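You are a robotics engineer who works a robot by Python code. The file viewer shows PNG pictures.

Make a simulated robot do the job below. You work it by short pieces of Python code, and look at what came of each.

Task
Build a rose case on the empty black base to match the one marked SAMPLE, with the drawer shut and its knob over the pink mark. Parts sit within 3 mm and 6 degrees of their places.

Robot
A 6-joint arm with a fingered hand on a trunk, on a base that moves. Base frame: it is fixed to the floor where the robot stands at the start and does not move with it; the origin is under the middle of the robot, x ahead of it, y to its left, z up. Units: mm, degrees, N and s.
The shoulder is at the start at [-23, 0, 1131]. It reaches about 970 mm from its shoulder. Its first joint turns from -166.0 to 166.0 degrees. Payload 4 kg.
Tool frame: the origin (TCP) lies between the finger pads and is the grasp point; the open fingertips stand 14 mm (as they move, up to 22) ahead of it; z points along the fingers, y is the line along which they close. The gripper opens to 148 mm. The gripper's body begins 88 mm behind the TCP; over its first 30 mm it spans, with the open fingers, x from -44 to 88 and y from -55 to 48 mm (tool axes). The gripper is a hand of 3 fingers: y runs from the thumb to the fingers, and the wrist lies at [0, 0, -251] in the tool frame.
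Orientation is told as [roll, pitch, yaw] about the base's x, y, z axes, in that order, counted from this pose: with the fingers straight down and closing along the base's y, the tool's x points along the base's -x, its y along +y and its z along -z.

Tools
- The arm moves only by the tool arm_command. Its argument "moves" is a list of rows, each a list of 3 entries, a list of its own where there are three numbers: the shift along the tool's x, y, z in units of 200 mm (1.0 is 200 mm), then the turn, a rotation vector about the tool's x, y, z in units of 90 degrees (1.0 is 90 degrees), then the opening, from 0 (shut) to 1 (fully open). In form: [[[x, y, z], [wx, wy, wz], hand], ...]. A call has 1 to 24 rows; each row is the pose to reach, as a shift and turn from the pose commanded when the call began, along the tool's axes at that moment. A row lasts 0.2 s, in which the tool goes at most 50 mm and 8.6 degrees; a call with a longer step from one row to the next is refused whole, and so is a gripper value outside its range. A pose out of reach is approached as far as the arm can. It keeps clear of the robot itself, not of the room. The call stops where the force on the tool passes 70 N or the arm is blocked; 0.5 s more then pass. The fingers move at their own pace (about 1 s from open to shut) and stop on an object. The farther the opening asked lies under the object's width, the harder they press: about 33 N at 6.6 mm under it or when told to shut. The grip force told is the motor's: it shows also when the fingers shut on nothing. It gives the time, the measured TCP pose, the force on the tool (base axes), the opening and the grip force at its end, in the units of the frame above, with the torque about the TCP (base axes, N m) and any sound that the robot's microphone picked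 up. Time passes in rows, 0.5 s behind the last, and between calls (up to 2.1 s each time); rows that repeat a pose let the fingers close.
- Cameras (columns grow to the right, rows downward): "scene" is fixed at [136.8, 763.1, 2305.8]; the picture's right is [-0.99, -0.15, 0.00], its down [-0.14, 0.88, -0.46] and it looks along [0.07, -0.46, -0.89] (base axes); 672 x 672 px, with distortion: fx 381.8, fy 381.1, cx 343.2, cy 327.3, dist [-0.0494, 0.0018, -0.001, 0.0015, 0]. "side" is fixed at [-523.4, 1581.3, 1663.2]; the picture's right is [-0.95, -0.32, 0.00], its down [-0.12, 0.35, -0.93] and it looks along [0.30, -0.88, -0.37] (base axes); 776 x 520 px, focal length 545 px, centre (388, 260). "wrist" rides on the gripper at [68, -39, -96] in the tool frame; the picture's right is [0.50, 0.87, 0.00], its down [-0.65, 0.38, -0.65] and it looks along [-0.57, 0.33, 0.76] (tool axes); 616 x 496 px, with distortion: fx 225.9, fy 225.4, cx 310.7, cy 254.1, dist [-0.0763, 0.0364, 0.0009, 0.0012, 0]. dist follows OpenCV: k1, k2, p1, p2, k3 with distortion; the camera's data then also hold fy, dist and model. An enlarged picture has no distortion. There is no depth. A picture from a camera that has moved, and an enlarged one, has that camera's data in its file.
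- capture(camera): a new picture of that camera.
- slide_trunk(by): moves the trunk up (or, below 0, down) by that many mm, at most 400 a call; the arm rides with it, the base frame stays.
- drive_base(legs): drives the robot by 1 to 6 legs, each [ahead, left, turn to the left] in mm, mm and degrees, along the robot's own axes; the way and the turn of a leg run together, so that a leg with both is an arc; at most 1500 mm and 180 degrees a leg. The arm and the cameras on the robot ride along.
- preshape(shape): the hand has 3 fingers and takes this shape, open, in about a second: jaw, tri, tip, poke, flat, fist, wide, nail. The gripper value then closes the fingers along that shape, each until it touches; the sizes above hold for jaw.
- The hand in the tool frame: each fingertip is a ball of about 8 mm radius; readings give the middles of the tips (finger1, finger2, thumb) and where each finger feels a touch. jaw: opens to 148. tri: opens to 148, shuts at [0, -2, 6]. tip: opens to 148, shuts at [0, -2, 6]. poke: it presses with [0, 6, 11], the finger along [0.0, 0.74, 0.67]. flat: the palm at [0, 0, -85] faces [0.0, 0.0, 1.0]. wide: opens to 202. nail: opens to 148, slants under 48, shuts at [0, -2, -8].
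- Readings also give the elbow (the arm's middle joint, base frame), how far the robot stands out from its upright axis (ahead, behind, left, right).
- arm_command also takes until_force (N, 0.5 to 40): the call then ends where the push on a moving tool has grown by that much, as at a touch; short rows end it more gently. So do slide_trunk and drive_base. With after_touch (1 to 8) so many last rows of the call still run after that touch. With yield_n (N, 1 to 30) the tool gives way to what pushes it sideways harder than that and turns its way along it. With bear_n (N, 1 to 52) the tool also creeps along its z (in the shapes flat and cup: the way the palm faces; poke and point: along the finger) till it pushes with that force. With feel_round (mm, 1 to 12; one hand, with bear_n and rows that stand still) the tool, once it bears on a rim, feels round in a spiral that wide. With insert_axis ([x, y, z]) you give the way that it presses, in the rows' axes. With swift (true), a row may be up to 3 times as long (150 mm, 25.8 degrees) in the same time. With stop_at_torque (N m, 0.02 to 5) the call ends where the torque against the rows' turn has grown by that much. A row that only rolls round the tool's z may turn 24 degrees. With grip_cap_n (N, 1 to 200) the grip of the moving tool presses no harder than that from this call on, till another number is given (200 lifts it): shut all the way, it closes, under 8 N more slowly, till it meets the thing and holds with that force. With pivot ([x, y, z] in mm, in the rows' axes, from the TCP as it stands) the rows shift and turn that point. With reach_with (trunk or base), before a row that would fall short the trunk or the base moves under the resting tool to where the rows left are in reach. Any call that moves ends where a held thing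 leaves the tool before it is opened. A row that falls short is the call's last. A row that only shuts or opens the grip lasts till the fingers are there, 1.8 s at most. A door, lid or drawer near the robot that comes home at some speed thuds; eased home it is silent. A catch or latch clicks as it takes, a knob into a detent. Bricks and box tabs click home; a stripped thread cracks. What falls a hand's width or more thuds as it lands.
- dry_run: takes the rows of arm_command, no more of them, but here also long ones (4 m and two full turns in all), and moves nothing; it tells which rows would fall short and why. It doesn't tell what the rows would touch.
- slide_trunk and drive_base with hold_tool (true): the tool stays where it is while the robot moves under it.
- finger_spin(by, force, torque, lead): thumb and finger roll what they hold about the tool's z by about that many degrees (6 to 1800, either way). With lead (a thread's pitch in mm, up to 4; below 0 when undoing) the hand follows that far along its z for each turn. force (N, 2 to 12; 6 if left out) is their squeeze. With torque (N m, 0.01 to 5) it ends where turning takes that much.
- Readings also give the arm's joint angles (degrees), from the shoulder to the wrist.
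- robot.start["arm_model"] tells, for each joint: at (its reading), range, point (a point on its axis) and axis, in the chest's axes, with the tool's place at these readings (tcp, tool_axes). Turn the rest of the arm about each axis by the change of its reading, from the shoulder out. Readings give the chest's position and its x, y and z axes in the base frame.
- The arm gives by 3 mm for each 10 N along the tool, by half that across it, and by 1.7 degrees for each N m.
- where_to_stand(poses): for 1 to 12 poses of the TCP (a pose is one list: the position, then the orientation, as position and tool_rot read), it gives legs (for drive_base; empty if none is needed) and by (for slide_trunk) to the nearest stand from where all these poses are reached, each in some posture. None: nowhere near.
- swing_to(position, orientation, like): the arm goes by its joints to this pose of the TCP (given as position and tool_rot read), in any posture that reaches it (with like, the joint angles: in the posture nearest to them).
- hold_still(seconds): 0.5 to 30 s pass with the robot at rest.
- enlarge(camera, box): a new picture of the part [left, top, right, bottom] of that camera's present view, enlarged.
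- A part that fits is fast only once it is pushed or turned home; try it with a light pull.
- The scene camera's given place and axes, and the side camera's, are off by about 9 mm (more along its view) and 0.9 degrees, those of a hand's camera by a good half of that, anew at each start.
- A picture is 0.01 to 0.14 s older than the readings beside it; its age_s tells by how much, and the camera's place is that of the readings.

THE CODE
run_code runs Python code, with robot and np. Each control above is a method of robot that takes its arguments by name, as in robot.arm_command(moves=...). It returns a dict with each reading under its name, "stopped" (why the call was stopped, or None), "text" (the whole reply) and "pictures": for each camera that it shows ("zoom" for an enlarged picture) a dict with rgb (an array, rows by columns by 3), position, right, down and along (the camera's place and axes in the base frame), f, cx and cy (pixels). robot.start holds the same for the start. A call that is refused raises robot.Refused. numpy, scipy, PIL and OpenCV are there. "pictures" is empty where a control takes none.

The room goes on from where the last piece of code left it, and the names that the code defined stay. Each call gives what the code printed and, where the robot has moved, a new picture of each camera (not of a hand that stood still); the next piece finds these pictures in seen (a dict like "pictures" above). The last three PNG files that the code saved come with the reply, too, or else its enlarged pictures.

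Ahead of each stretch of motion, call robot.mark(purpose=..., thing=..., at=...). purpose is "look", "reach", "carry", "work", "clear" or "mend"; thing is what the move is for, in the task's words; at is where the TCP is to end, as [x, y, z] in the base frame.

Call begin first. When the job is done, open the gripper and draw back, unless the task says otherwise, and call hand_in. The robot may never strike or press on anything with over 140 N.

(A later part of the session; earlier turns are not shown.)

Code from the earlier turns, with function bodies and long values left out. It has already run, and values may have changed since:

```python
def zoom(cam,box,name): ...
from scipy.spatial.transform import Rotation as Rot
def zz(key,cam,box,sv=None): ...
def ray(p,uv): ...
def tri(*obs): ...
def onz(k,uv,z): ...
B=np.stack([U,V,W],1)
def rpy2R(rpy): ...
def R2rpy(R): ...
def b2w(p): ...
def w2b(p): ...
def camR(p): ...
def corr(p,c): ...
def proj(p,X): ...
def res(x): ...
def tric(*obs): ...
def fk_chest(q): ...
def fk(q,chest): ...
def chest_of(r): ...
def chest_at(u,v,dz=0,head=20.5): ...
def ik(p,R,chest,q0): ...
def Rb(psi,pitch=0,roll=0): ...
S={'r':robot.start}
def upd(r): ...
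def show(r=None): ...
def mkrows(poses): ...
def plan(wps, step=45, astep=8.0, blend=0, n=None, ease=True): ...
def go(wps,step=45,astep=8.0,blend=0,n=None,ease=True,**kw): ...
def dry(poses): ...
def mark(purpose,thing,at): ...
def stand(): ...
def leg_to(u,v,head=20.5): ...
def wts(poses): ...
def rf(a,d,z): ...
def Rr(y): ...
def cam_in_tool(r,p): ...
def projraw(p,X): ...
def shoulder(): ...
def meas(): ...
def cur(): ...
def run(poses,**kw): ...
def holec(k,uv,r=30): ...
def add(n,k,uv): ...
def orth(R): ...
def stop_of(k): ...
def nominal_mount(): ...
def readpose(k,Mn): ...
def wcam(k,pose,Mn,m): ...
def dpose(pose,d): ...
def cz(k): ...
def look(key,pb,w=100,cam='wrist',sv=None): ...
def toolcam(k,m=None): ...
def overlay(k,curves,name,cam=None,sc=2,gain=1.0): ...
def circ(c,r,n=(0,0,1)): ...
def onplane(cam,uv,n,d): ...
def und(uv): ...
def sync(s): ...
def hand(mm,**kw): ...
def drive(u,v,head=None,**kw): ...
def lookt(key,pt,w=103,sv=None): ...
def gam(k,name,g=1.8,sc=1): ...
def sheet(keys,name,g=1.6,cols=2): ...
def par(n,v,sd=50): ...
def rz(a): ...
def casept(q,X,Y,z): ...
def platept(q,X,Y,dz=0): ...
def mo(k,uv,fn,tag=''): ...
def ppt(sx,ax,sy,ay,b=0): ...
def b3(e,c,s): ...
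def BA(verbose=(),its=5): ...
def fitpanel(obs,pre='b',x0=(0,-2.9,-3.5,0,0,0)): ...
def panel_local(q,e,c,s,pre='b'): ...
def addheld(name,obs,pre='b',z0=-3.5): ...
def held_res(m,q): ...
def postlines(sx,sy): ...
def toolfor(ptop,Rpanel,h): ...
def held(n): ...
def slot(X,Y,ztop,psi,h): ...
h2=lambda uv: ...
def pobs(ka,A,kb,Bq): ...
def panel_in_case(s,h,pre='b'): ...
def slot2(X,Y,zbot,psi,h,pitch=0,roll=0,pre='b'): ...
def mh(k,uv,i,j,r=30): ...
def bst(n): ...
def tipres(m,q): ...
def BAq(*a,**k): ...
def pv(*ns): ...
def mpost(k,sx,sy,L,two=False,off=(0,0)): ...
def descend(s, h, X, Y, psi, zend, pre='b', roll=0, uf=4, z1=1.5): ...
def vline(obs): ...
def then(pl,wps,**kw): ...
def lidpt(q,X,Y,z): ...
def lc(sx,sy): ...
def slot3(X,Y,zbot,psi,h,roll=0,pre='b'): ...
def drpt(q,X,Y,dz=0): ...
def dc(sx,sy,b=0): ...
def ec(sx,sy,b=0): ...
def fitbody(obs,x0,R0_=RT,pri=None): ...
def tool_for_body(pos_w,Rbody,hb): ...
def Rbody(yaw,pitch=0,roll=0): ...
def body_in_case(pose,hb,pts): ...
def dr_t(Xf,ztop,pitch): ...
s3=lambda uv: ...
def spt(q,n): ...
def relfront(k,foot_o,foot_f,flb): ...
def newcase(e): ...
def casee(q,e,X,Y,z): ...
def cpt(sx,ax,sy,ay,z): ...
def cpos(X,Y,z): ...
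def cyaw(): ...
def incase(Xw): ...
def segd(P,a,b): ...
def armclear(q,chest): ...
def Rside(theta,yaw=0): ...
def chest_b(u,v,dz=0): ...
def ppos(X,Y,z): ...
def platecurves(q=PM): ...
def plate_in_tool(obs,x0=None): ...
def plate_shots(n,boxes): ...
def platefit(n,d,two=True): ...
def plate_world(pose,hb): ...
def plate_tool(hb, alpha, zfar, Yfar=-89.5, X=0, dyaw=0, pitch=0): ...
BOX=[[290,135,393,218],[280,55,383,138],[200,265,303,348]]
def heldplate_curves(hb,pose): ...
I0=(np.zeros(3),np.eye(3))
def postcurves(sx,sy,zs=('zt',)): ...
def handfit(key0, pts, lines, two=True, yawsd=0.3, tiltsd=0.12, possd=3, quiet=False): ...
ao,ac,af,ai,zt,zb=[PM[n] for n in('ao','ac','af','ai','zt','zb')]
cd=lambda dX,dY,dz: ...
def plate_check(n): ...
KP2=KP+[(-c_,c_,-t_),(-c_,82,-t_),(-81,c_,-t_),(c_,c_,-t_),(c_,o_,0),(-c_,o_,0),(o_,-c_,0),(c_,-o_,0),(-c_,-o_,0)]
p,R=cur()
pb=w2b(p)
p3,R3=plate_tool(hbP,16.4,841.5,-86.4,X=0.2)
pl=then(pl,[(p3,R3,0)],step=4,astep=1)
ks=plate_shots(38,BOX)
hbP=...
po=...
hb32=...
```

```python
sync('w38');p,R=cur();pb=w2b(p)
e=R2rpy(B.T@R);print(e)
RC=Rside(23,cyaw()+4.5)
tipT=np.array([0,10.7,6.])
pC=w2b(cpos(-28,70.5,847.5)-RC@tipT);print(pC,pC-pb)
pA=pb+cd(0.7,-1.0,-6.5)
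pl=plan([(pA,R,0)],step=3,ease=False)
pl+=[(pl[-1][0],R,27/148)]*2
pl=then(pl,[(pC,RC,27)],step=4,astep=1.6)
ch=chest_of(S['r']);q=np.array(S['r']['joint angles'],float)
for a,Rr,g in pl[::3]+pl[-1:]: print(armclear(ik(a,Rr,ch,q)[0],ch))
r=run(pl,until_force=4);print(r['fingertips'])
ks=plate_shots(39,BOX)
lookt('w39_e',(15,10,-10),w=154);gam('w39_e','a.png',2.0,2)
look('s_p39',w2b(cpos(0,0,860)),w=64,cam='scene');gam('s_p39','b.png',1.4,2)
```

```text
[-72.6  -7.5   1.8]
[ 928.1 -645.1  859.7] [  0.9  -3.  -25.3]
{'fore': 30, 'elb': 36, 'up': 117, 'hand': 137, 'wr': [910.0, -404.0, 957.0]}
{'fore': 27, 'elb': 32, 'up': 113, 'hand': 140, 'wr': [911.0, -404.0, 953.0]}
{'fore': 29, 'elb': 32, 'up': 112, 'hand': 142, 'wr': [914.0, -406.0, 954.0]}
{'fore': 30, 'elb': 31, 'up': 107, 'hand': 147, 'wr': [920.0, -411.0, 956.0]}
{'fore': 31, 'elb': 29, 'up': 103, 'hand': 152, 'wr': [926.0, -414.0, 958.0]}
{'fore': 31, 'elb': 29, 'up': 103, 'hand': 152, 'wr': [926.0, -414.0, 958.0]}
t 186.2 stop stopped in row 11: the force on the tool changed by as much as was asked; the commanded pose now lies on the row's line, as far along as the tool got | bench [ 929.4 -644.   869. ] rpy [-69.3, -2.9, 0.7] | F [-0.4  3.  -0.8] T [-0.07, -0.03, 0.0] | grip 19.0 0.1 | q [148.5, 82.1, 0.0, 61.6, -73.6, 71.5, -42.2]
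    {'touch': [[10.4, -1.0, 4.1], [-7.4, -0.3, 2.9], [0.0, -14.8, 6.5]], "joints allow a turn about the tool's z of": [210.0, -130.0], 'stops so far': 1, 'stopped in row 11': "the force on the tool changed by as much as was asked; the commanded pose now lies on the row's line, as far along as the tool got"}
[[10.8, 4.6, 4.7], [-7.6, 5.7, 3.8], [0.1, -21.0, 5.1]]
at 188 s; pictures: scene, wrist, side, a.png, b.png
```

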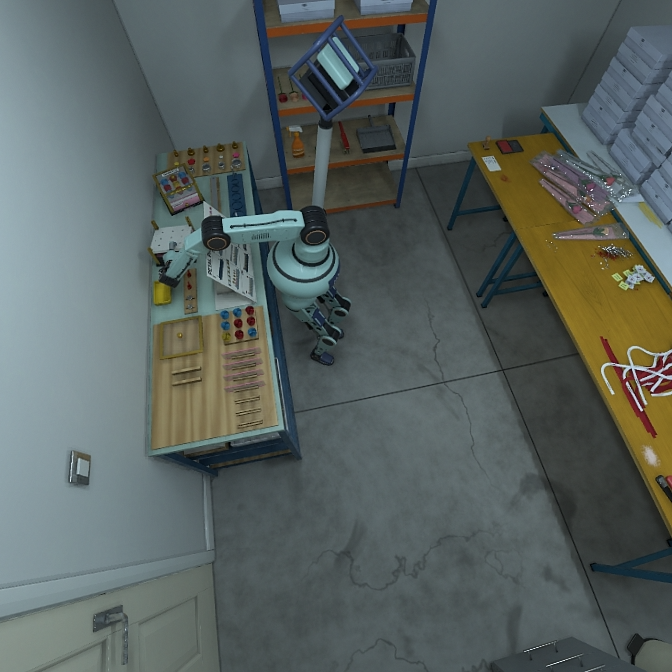

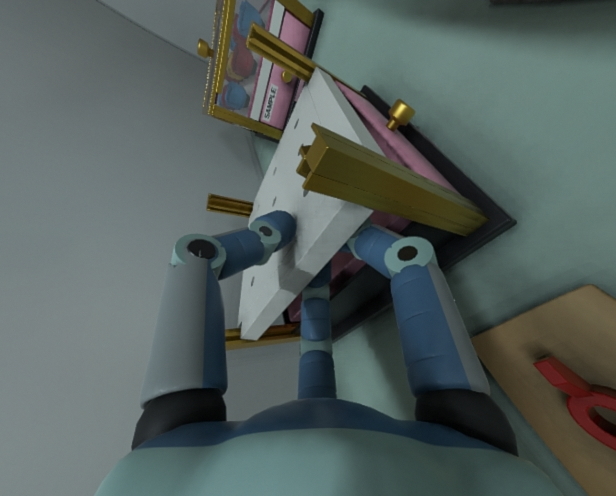

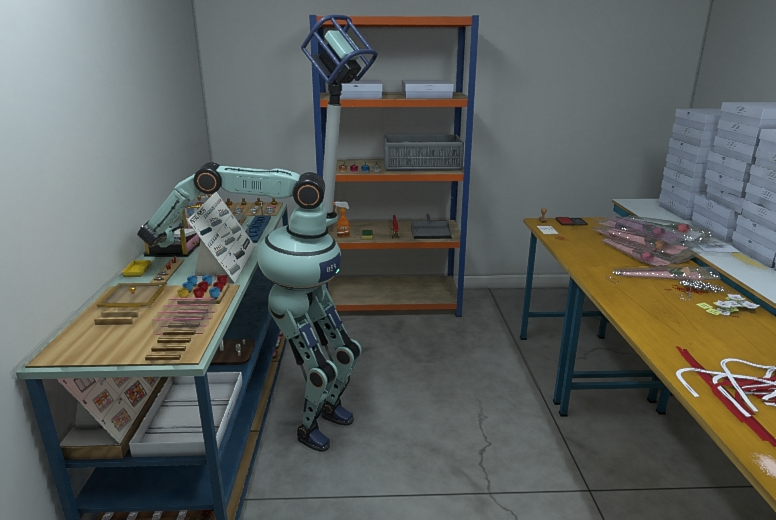

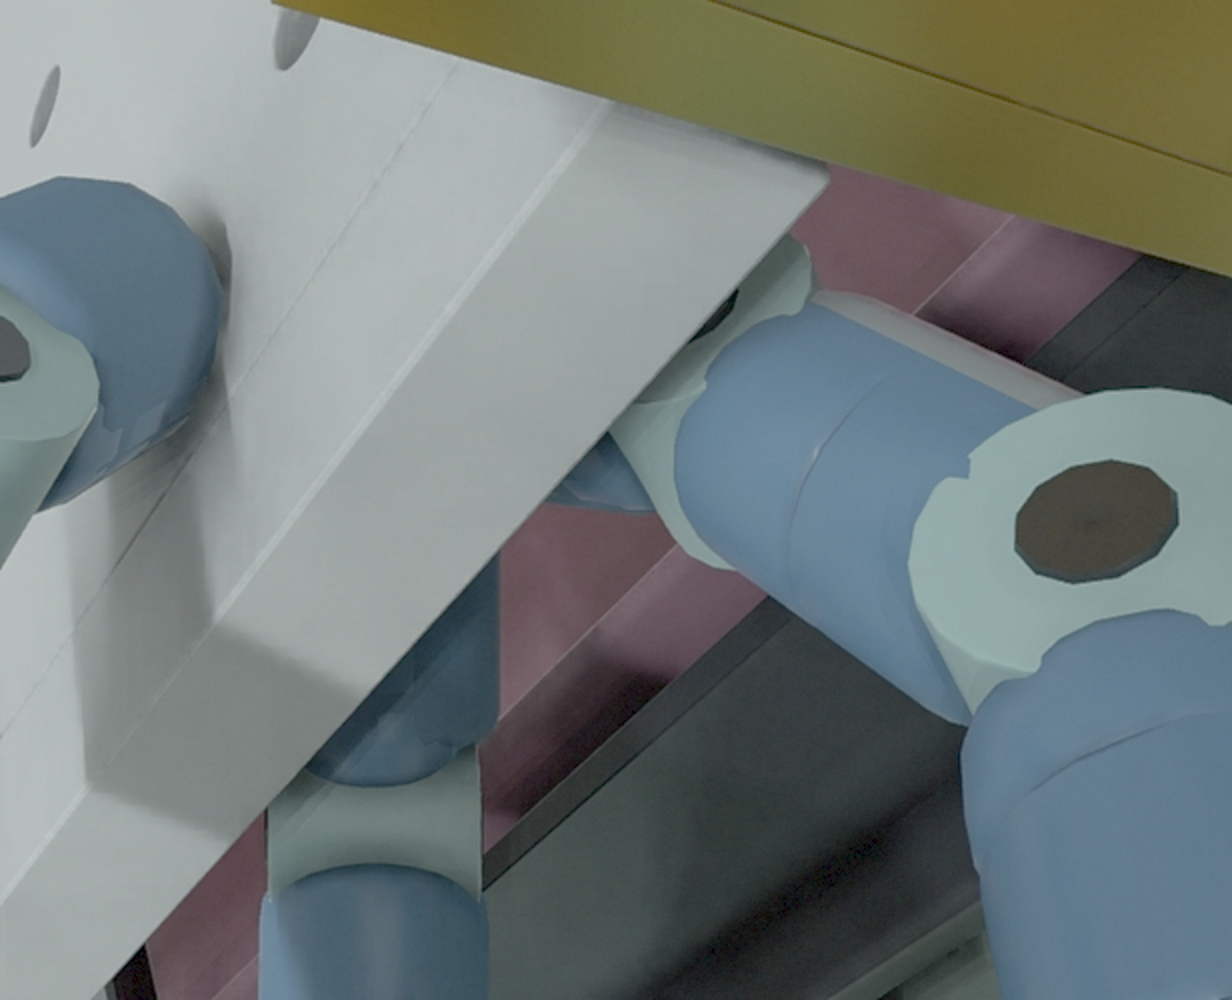

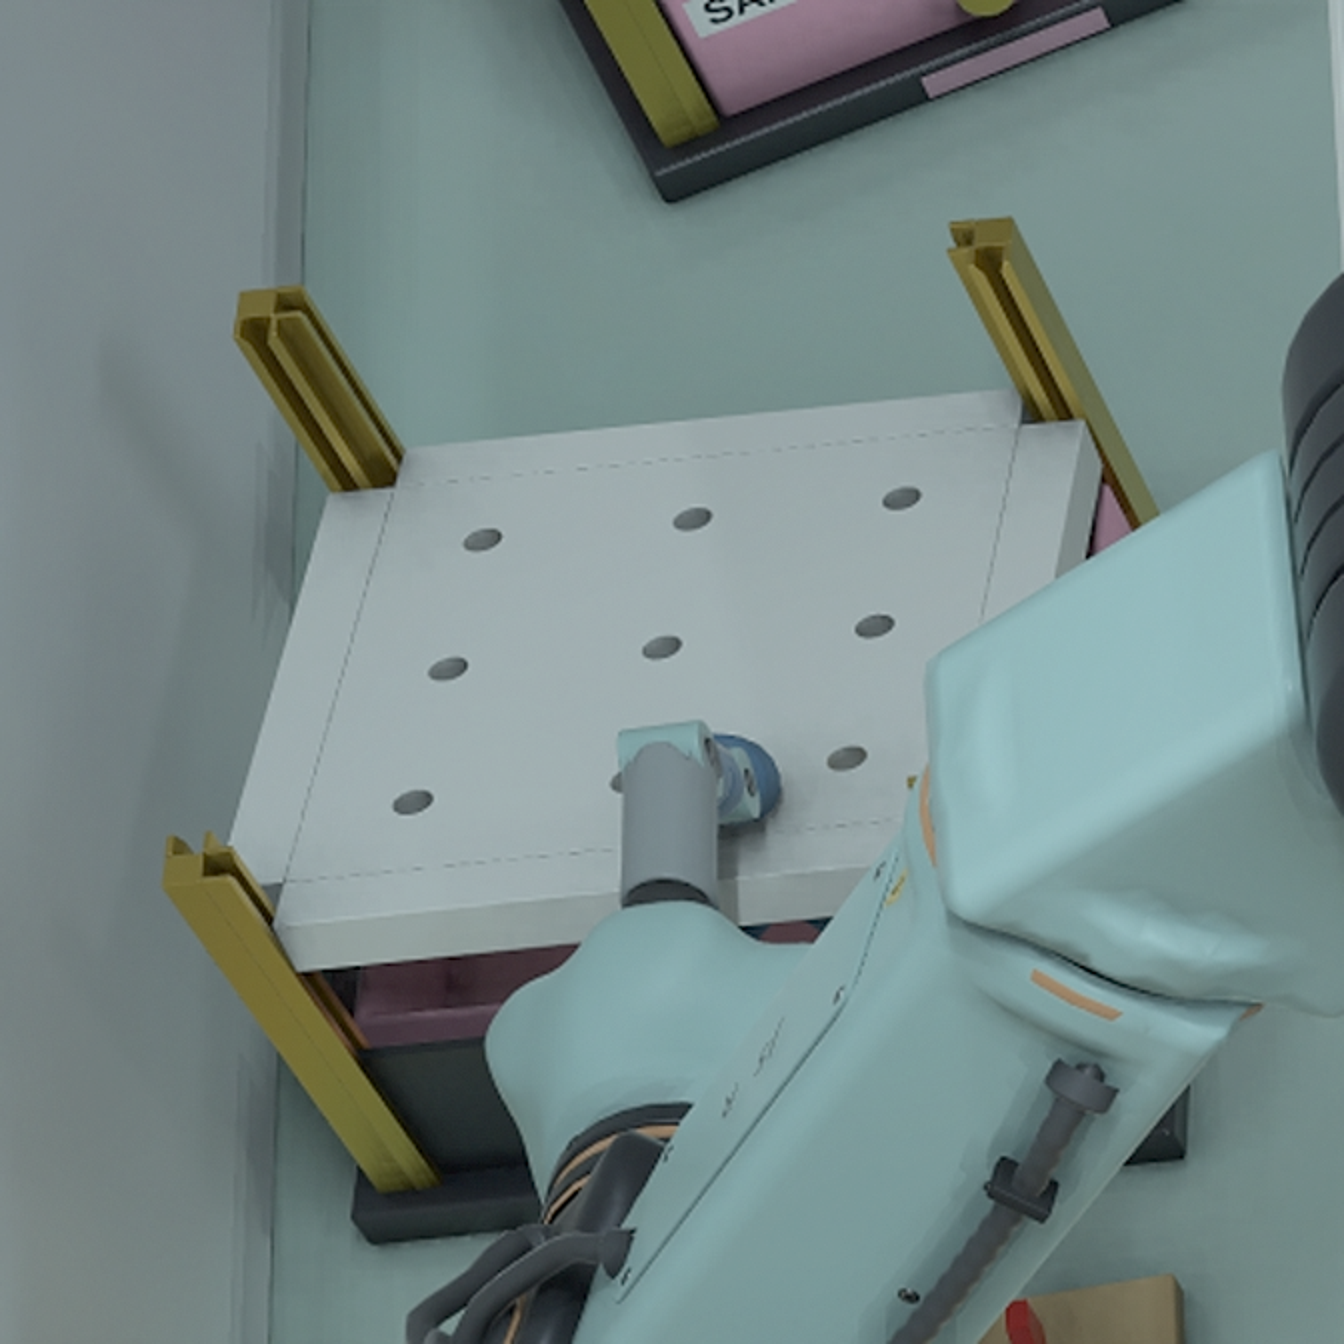

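```python
c=robot.capture(camera='wrist');print(c['text'])
for k,nn in zip(ks,'abc'): gam(k,nn+'.png',1.3,2)
```

```text
taken
at 190 s; pictures: a.png, b.png, c.png
```

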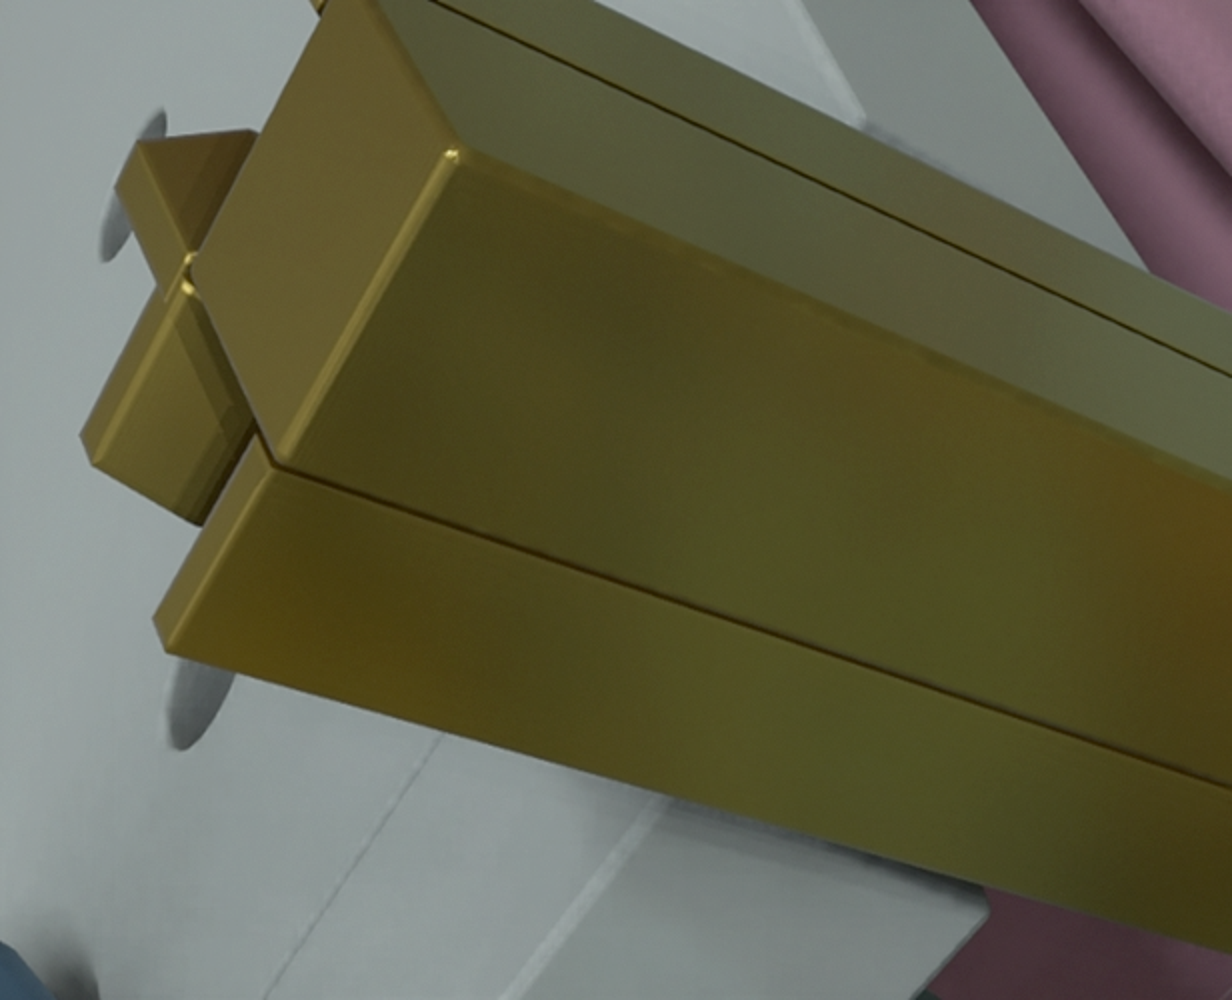

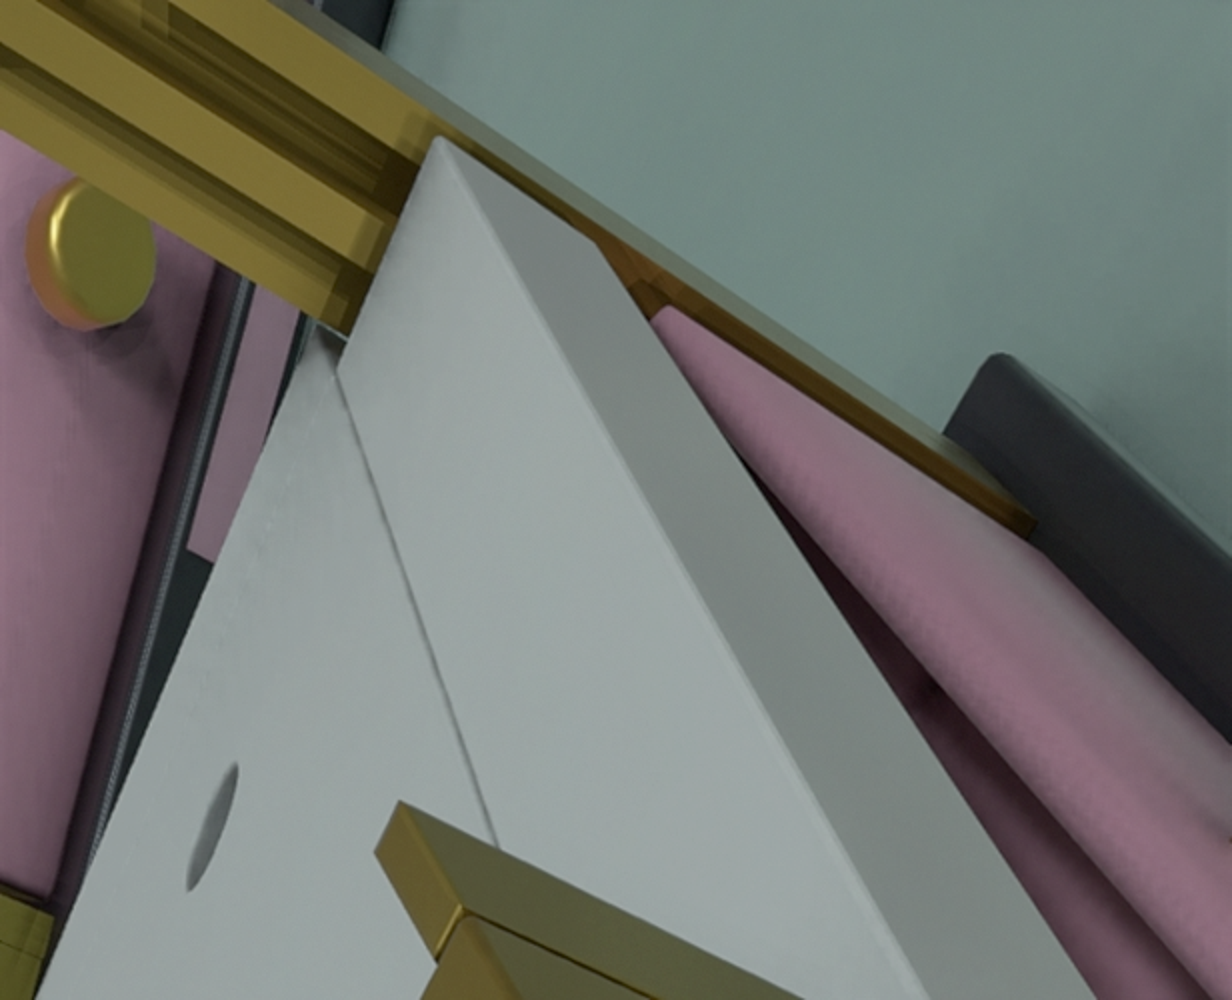

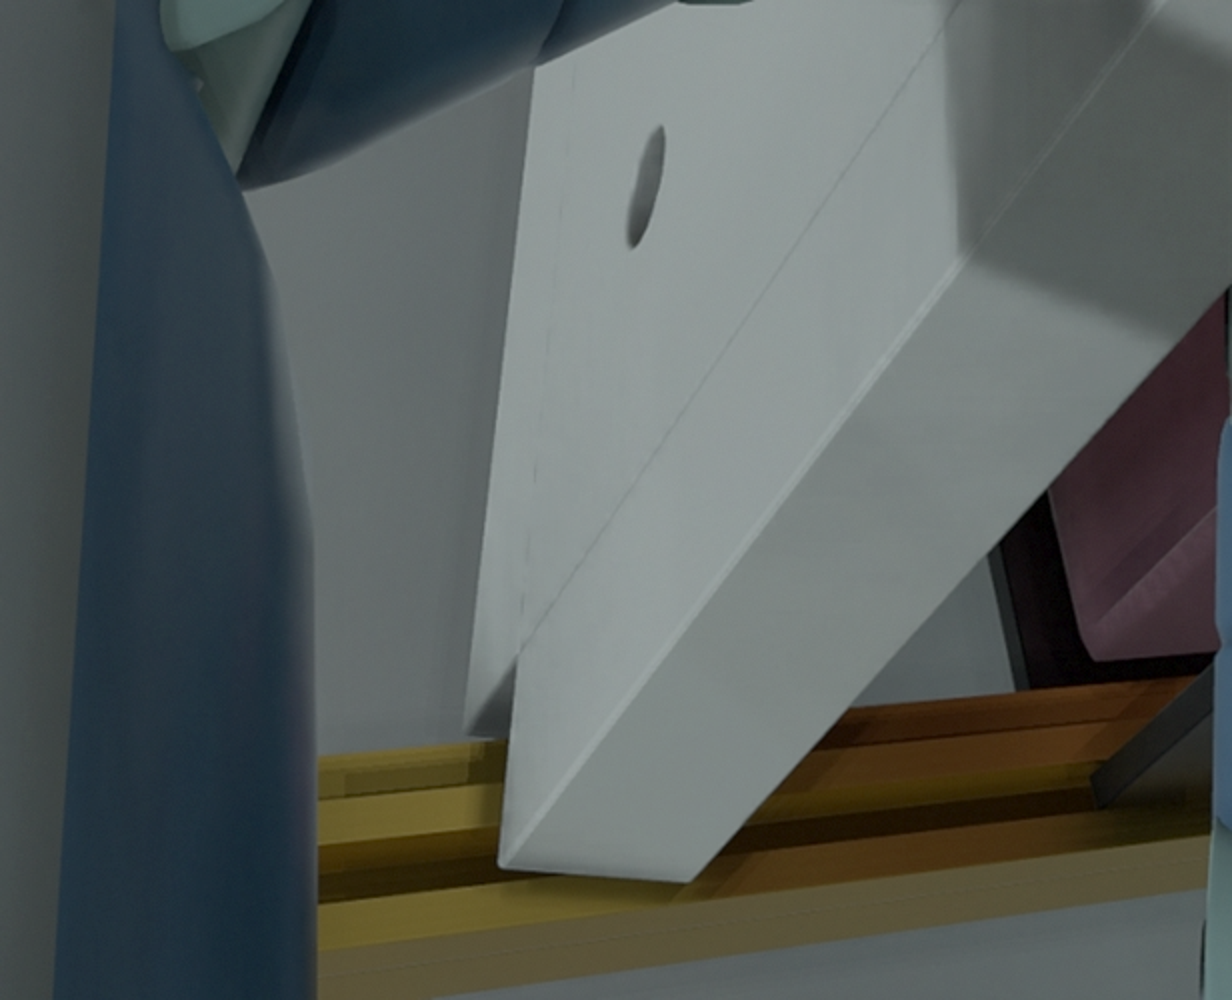

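```python
hbP=platefit(39,{'a3b':(993,908),'b1':(438,134),'b1b':(594,240),'b2':(316,323),'b3':(337,371),'hfr':(212,826),'c1':(498,866),'c1b':(692,882),'c2':(464,735),'c3':(520,653),'hbl':(646,186)})
look('w39_br',w2b(cpos(84,-84,900)));gam('w39_br','a.png',1.7,2)
look('w39_fr',w2b(cpos(-84,-84,900)));gam('w39_fr','b.png',1.7,2)
lookt('w39_e2',(15,10,-10),w=154);gam('w39_e2','c.png',2.0,2)
```

```text
body in tool [-22.51, -25.62, 74.38, 9.87, 5.65, -1.5] sd [0.05, 0.05, 0.08, 0.05, 0.03, 0.04] res [-0.  -0.2 -0.2 -0.9  0.3  1.1  0.5 -1.9 -0.7  1.1  0.2  1.   1.1  0.8 -1.6 -0.3 -0.1  0.3  0.2 -0.4  0.4 -0.4]
at 195 s; pictures: a.png, b.png, c.png
```

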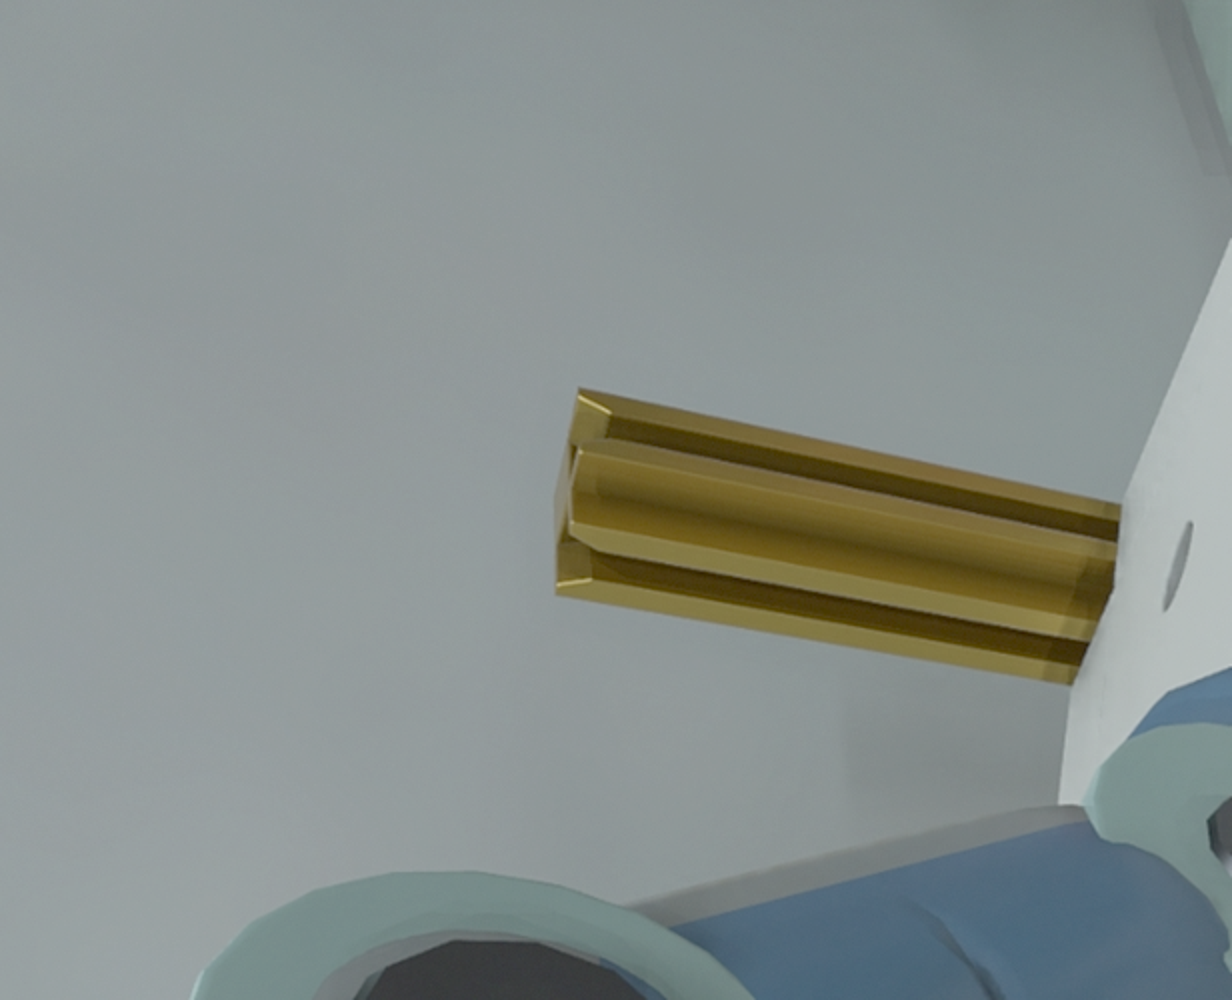

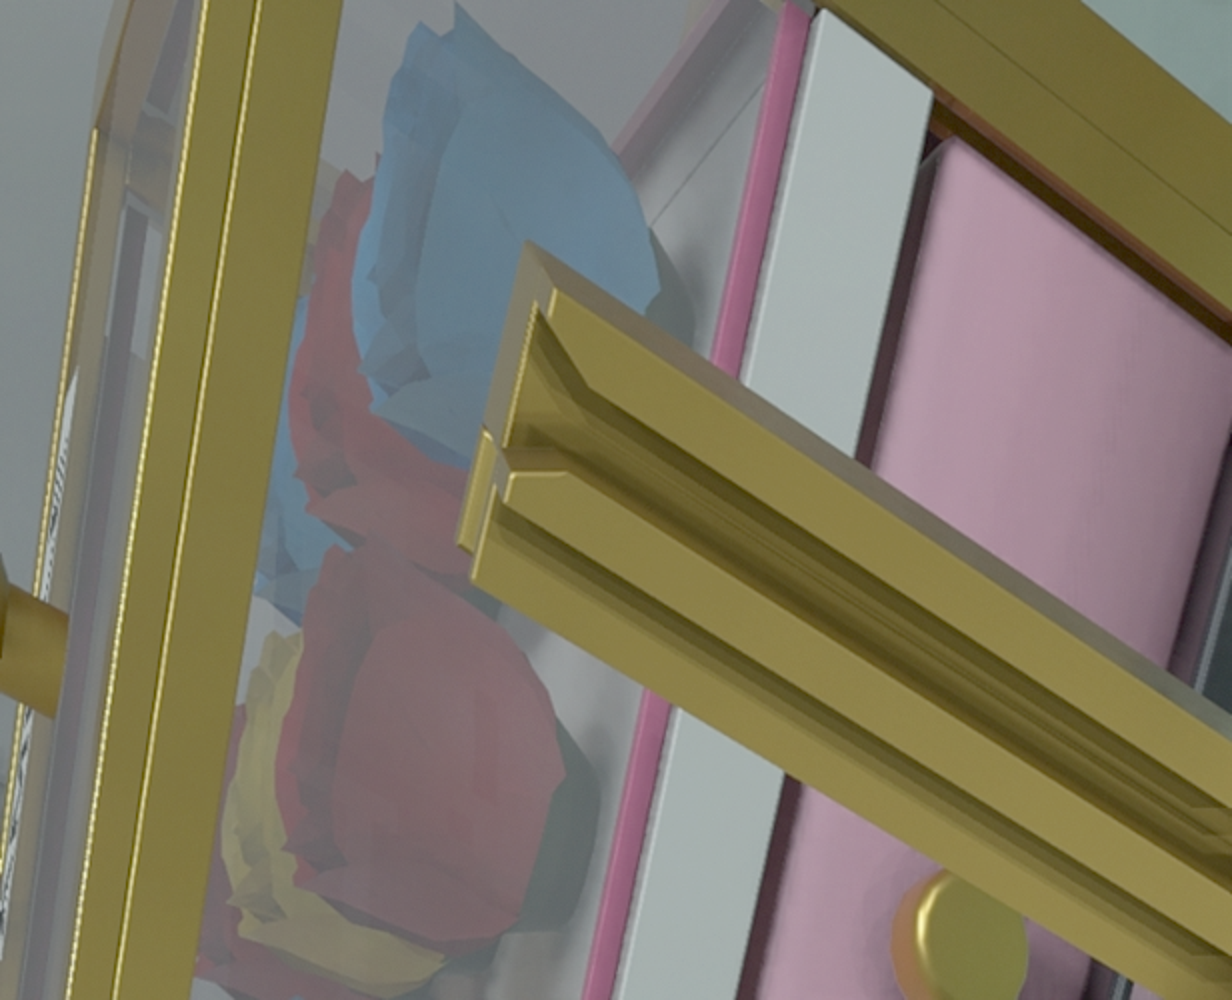

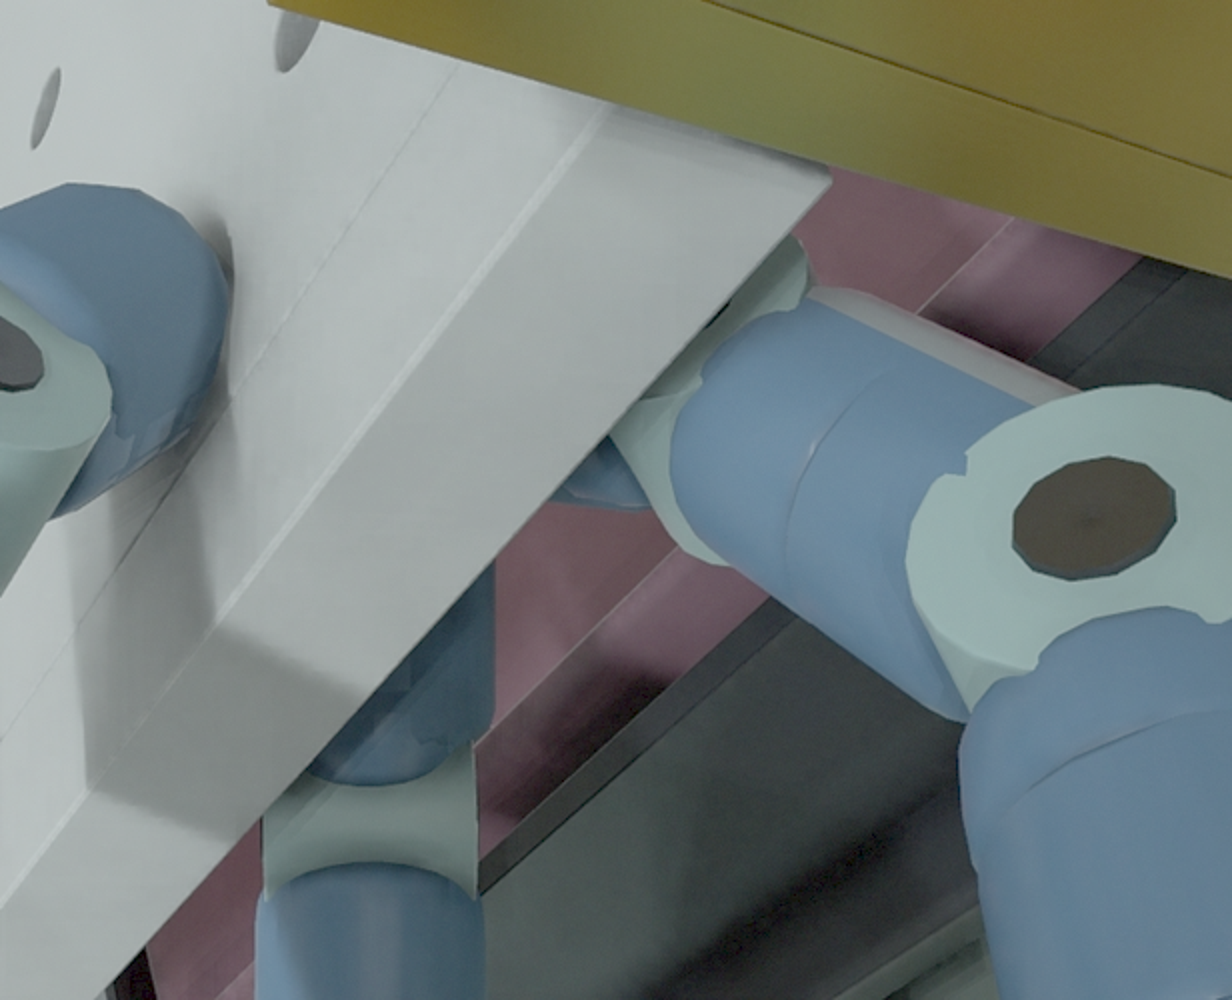

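```python
po=handfit('w39_a',[('w39_a',(461,149),(-ao,ao,zt)),('w39_a',(165,652),(-af,ao,zt)),('w39_b',(400,799),(-ao,af,zt)),('w39_a',(113,189),(-ai,af,zt)),('w39_a',(78,435),(-af,ai,zt)),
  ('w39_fr',(525,238),(-ao,-ao,zt)),('w39_fr',(455,541),(-af,-ao,zt)),('w39_br',(579,386),(af,-ao,zt)),('w39_br',(555,595),(ao,-af,zt))],
 [('w39_a',(1232,311),(-ao,af)),('w39_a',(1232,953),(-af,ao)),('w39_c',(1190,892),(ao,ao)),('w39_c',(1190,835),(af,ao)),('w39_c',(1100,685),(ai,af)),('w39_c',(330,947),(af,ao))])
body_in_case(po,hbP,KP2)
print(Rot.from_matrix((B@rz(cyaw())).T@po[1]@hbP[1]).as_euler('xyz',degrees=True))
for t in S['r']['fingertips']: print('tip in plate',hbP[1].T@(np.array(t)-hbP[0]),'in case',incase(po[0]+po[1]@np.array(t)))
print('tcp',incase(po[0]))
```

```text
hand vs reading [-0.99, 1.78, -0.88, -0.06, -0.18, 0.19] sd [0.06, 0.11, 0.07, 0.03, 0.05, 0.02] 
 res [-5.1 -0.6 -0.2 -1.8  1.5  7.4  1.  -1.7  1.2  0.3 -0.7 -0.3 -0.2 -0.6  0.  -0.1  0.4 -1.1  3.6 -0.3 -0.3  1.3  0.7  1. ]
   [-75.0, -91.0, -13.0] [-74.5, -89.0, 836.7]
   [75.0, -91.0, -13.0] [75.8, -89.2, 836.9]
   [-91.0, -75.0, -13.0] [-90.3, -73.5, 839.7]
   [91.0, -75.0, -13.0] [91.5, -73.8, 839.9]
   [-91.0, -75.0, 0.0] [-90.3, -76.0, 852.9]
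   [-91.0, 75.0, -13.0] [-90.1, 74.1, 868.1]
   [91.0, 75.0, -13.0] [91.7, 73.8, 868.4]
   [-75.0, 91.0, -13.0] [-74.3, 89.5, 871.1]
   [75.0, 91.0, -13.0] [76.0, 89.3, 871.4]
   [-75.0, 75.0, -13.0] [-74.3, 74.1, 868.1]
   [-75.0, 82.0, -13.0] [-74.3, 80.8, 869.4]
   [-81.0, 75.0, -13.0] [-80.2, 74.1, 868.1]
   [75.0, 75.0, -13.0] [76.0, 73.8, 868.4]
   [75.0, 91.0, 0.0] [76.0, 86.8, 884.6]
   [-75.0, 91.0, 0.0] [-74.3, 87.0, 884.3]
   [91.0, -75.0, 0.0] [91.5, -76.3, 853.2]
   [75.0, -91.0, 0.0] [75.8, -91.8, 850.2]
   [-75.0, -91.0, 0.0] [-74.6, -91.5, 849.9]
[10.9 -0.1 -0.1]
tip in plate [-39.6  70.3 -19.1] in case [-38.8  70.4 861.7]
tip in plate [-21.4  73.2 -19.4] in case [-20.5  73.2 862. ]
tip in plate [-29.4  66.6   6.4] in case [-28.6  61.8 886.1]
tcp [-28.6  74.  868.3]
at 195 s; pictures: none, as the robot has not moved
```

```python
sync('w39');p,R=cur();pb=w2b(p)
pC=w2b(cpos(-27.5,72,848)-RC@np.array([0,11.7,6.]));print(pC-pb)
pl=[(b2w(pb+cd(0,0.7,0)),R,32/148)]*2
pl=then(pl,[(pC,RC,32)],step=4,astep=1.6)
r=run(pl,until_force=4);print(r['fingertips'])
ks=plate_shots(40,BOX)
lookt('w40_e',(15,10,-10),w=154);gam('w40_e','a.png',2.0,2)
look('s_p40',w2b(cpos(0,0,860)),w=64,cam='scene');gam('s_p40','b.png',1.4,2)
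```

```text
[ 0.9 -1.1 -7.2]
t 198.8 stop None | bench [ 929.3 -647.4  861.1] rpy [-66.8, 0.6, 0.3] | F [1.  0.9 0. ] T [0.01, -0.01, -0.01] | grip 27.3 1.6 | q [149.1, 83.0, 0.0, 58.9, -70.5, 71.1, -48.2]
    {'touch': [[17.5, 4.5, 3.3], [-19.0, 4.7, 3.4], [0.2, -11.0, 7.7]], "joints allow a turn about the tool's z of": [220.0, -120.0], 'stops so far': 1}
   meas-cmd [ 0.7 -3.4 -0. ] [0.2, 0.6, -0.17]
[[17.9, 11.6, 5.5], [-19.2, 11.4, 4.7], [0.6, -18.7, 4.3]]
at 199 s; pictures: scene, wrist, side, a.png, b.png
```

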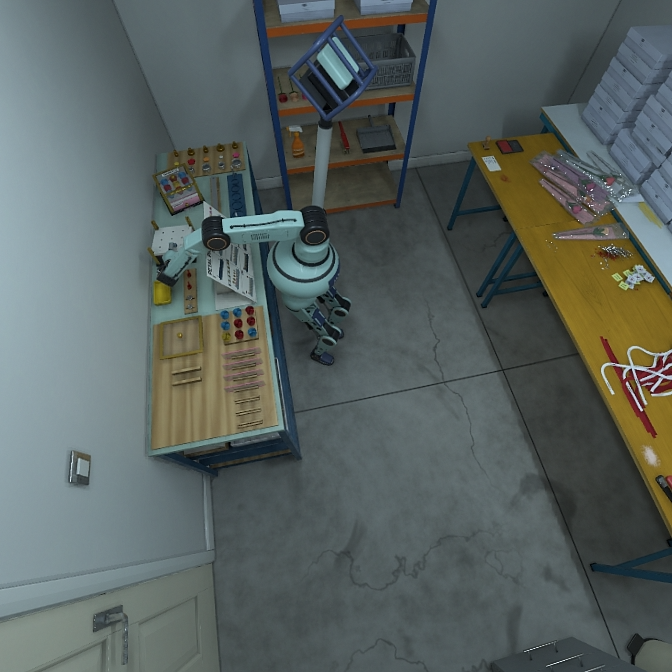

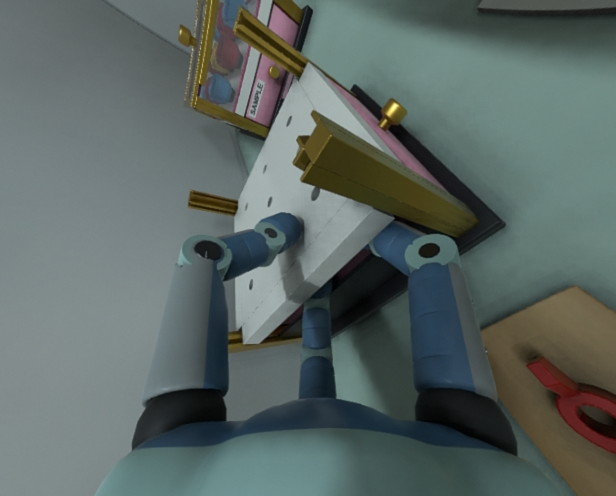

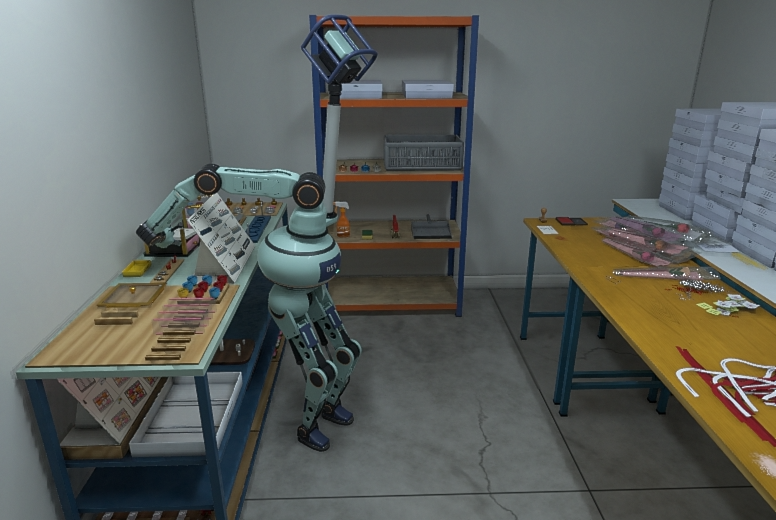

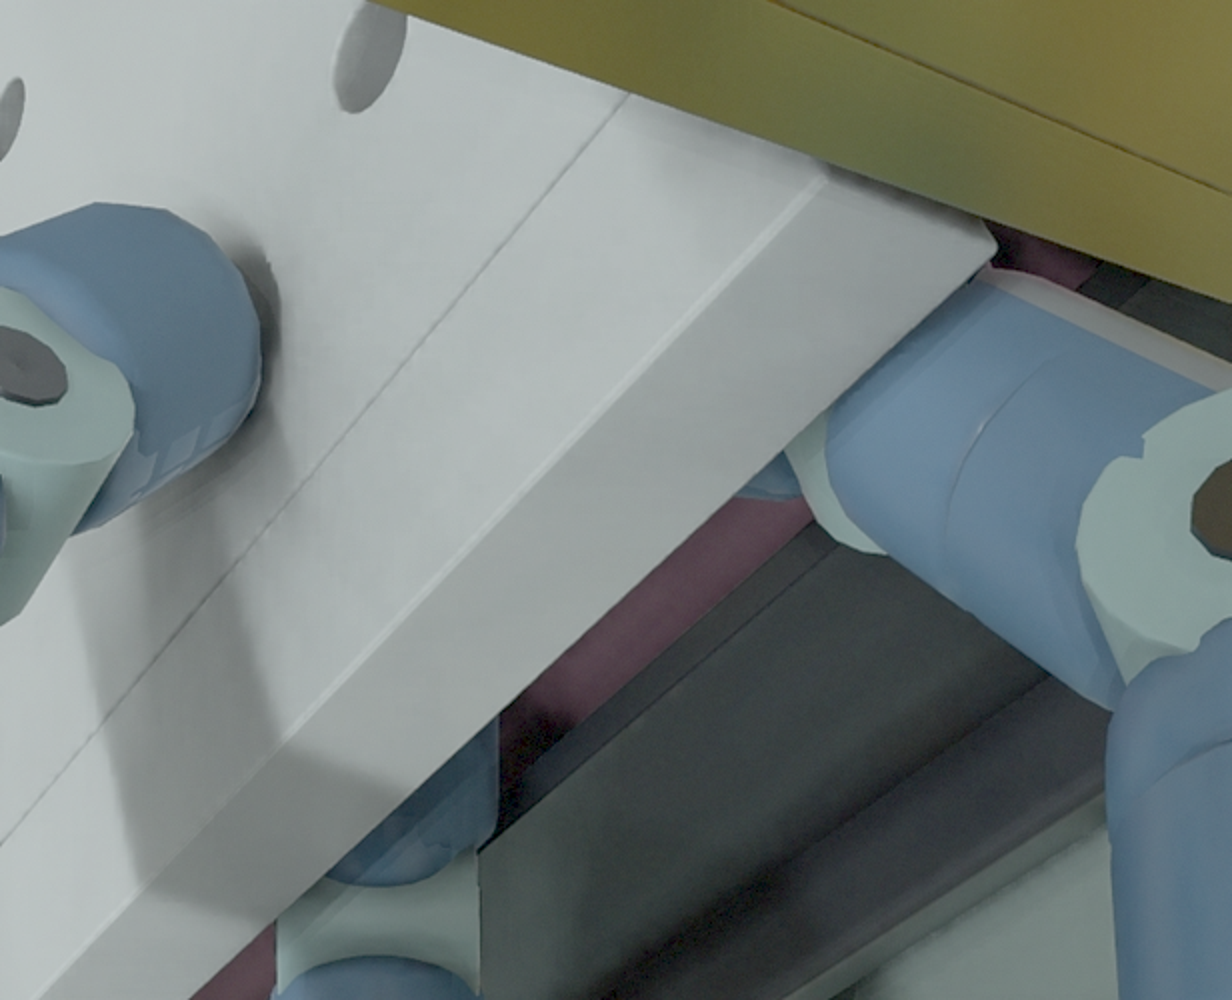

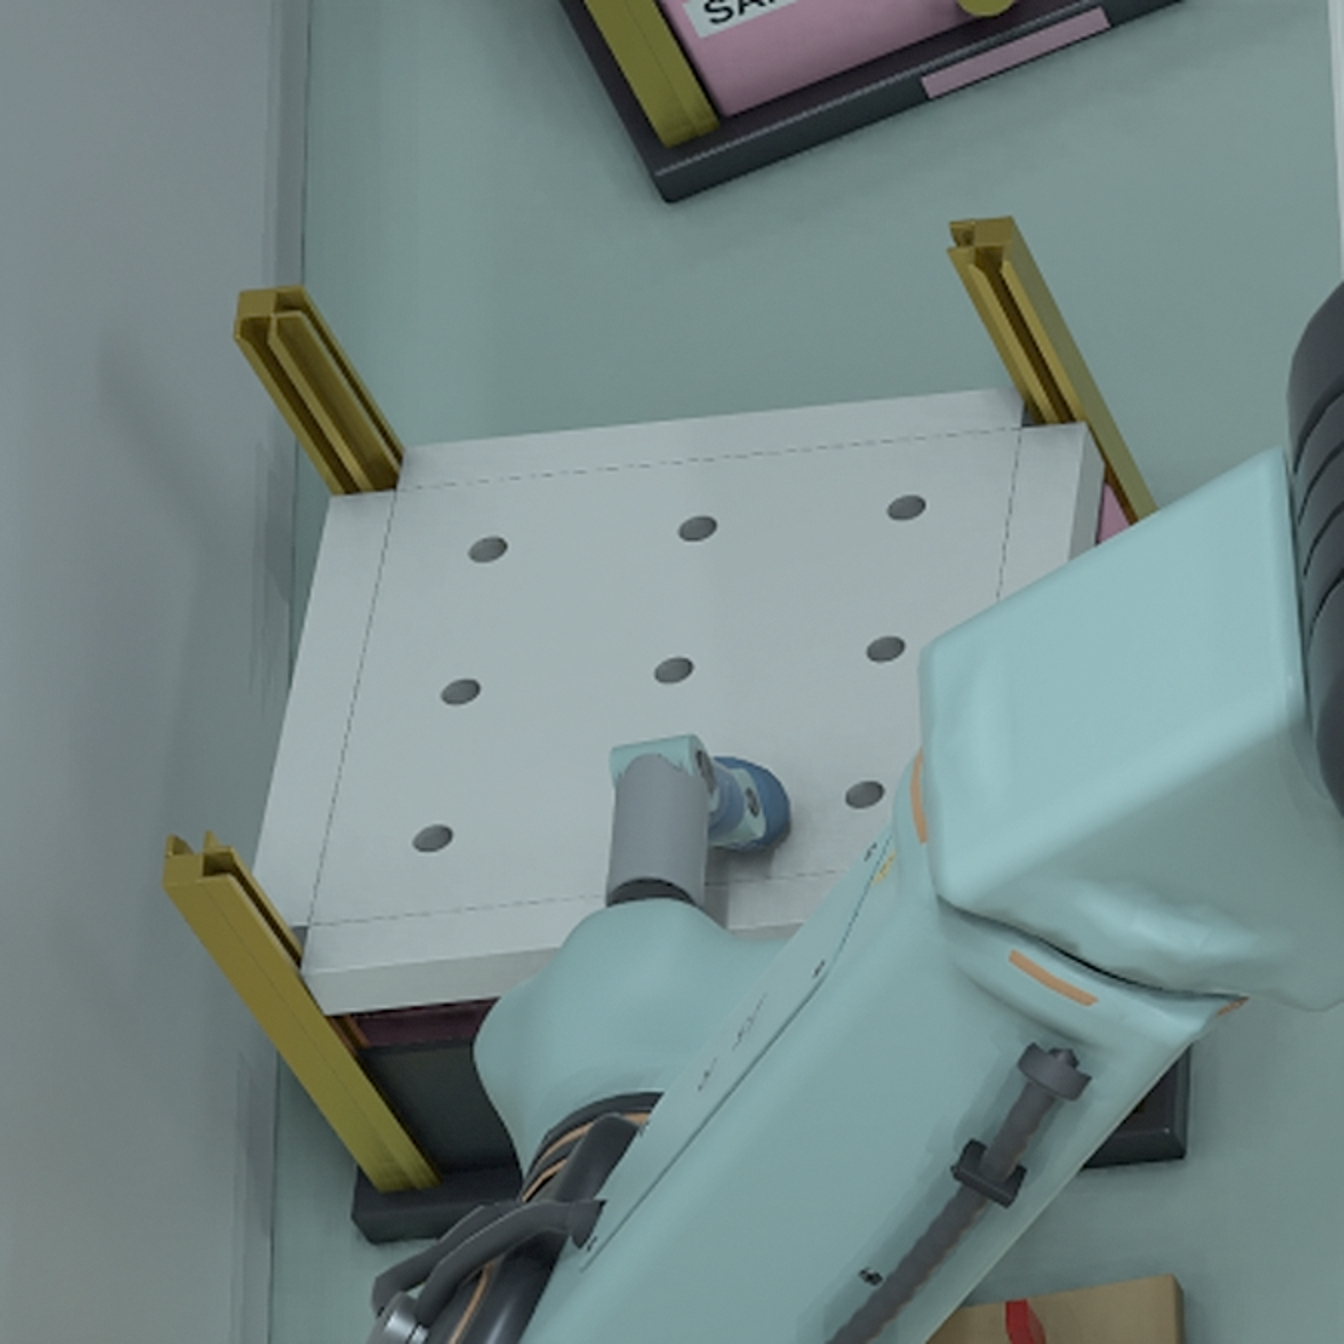

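```python
look('w40_fl',w2b(cpos(-84,84,900)));gam('w40_fl','a.png',1.7,2)
look('w40_br',w2b(cpos(84,-84,900)));look('w40_fr',w2b(cpos(-84,-84,900)));sheet(['w40_br','w40_fr'],'b.png',1.7)
gam('w40_c','c.png',1.5,2)
```

```text
b.png ['w40_br', 'w40_fr'] tile 616 500
at 199 s; pictures: a.png, b.png, c.png
```

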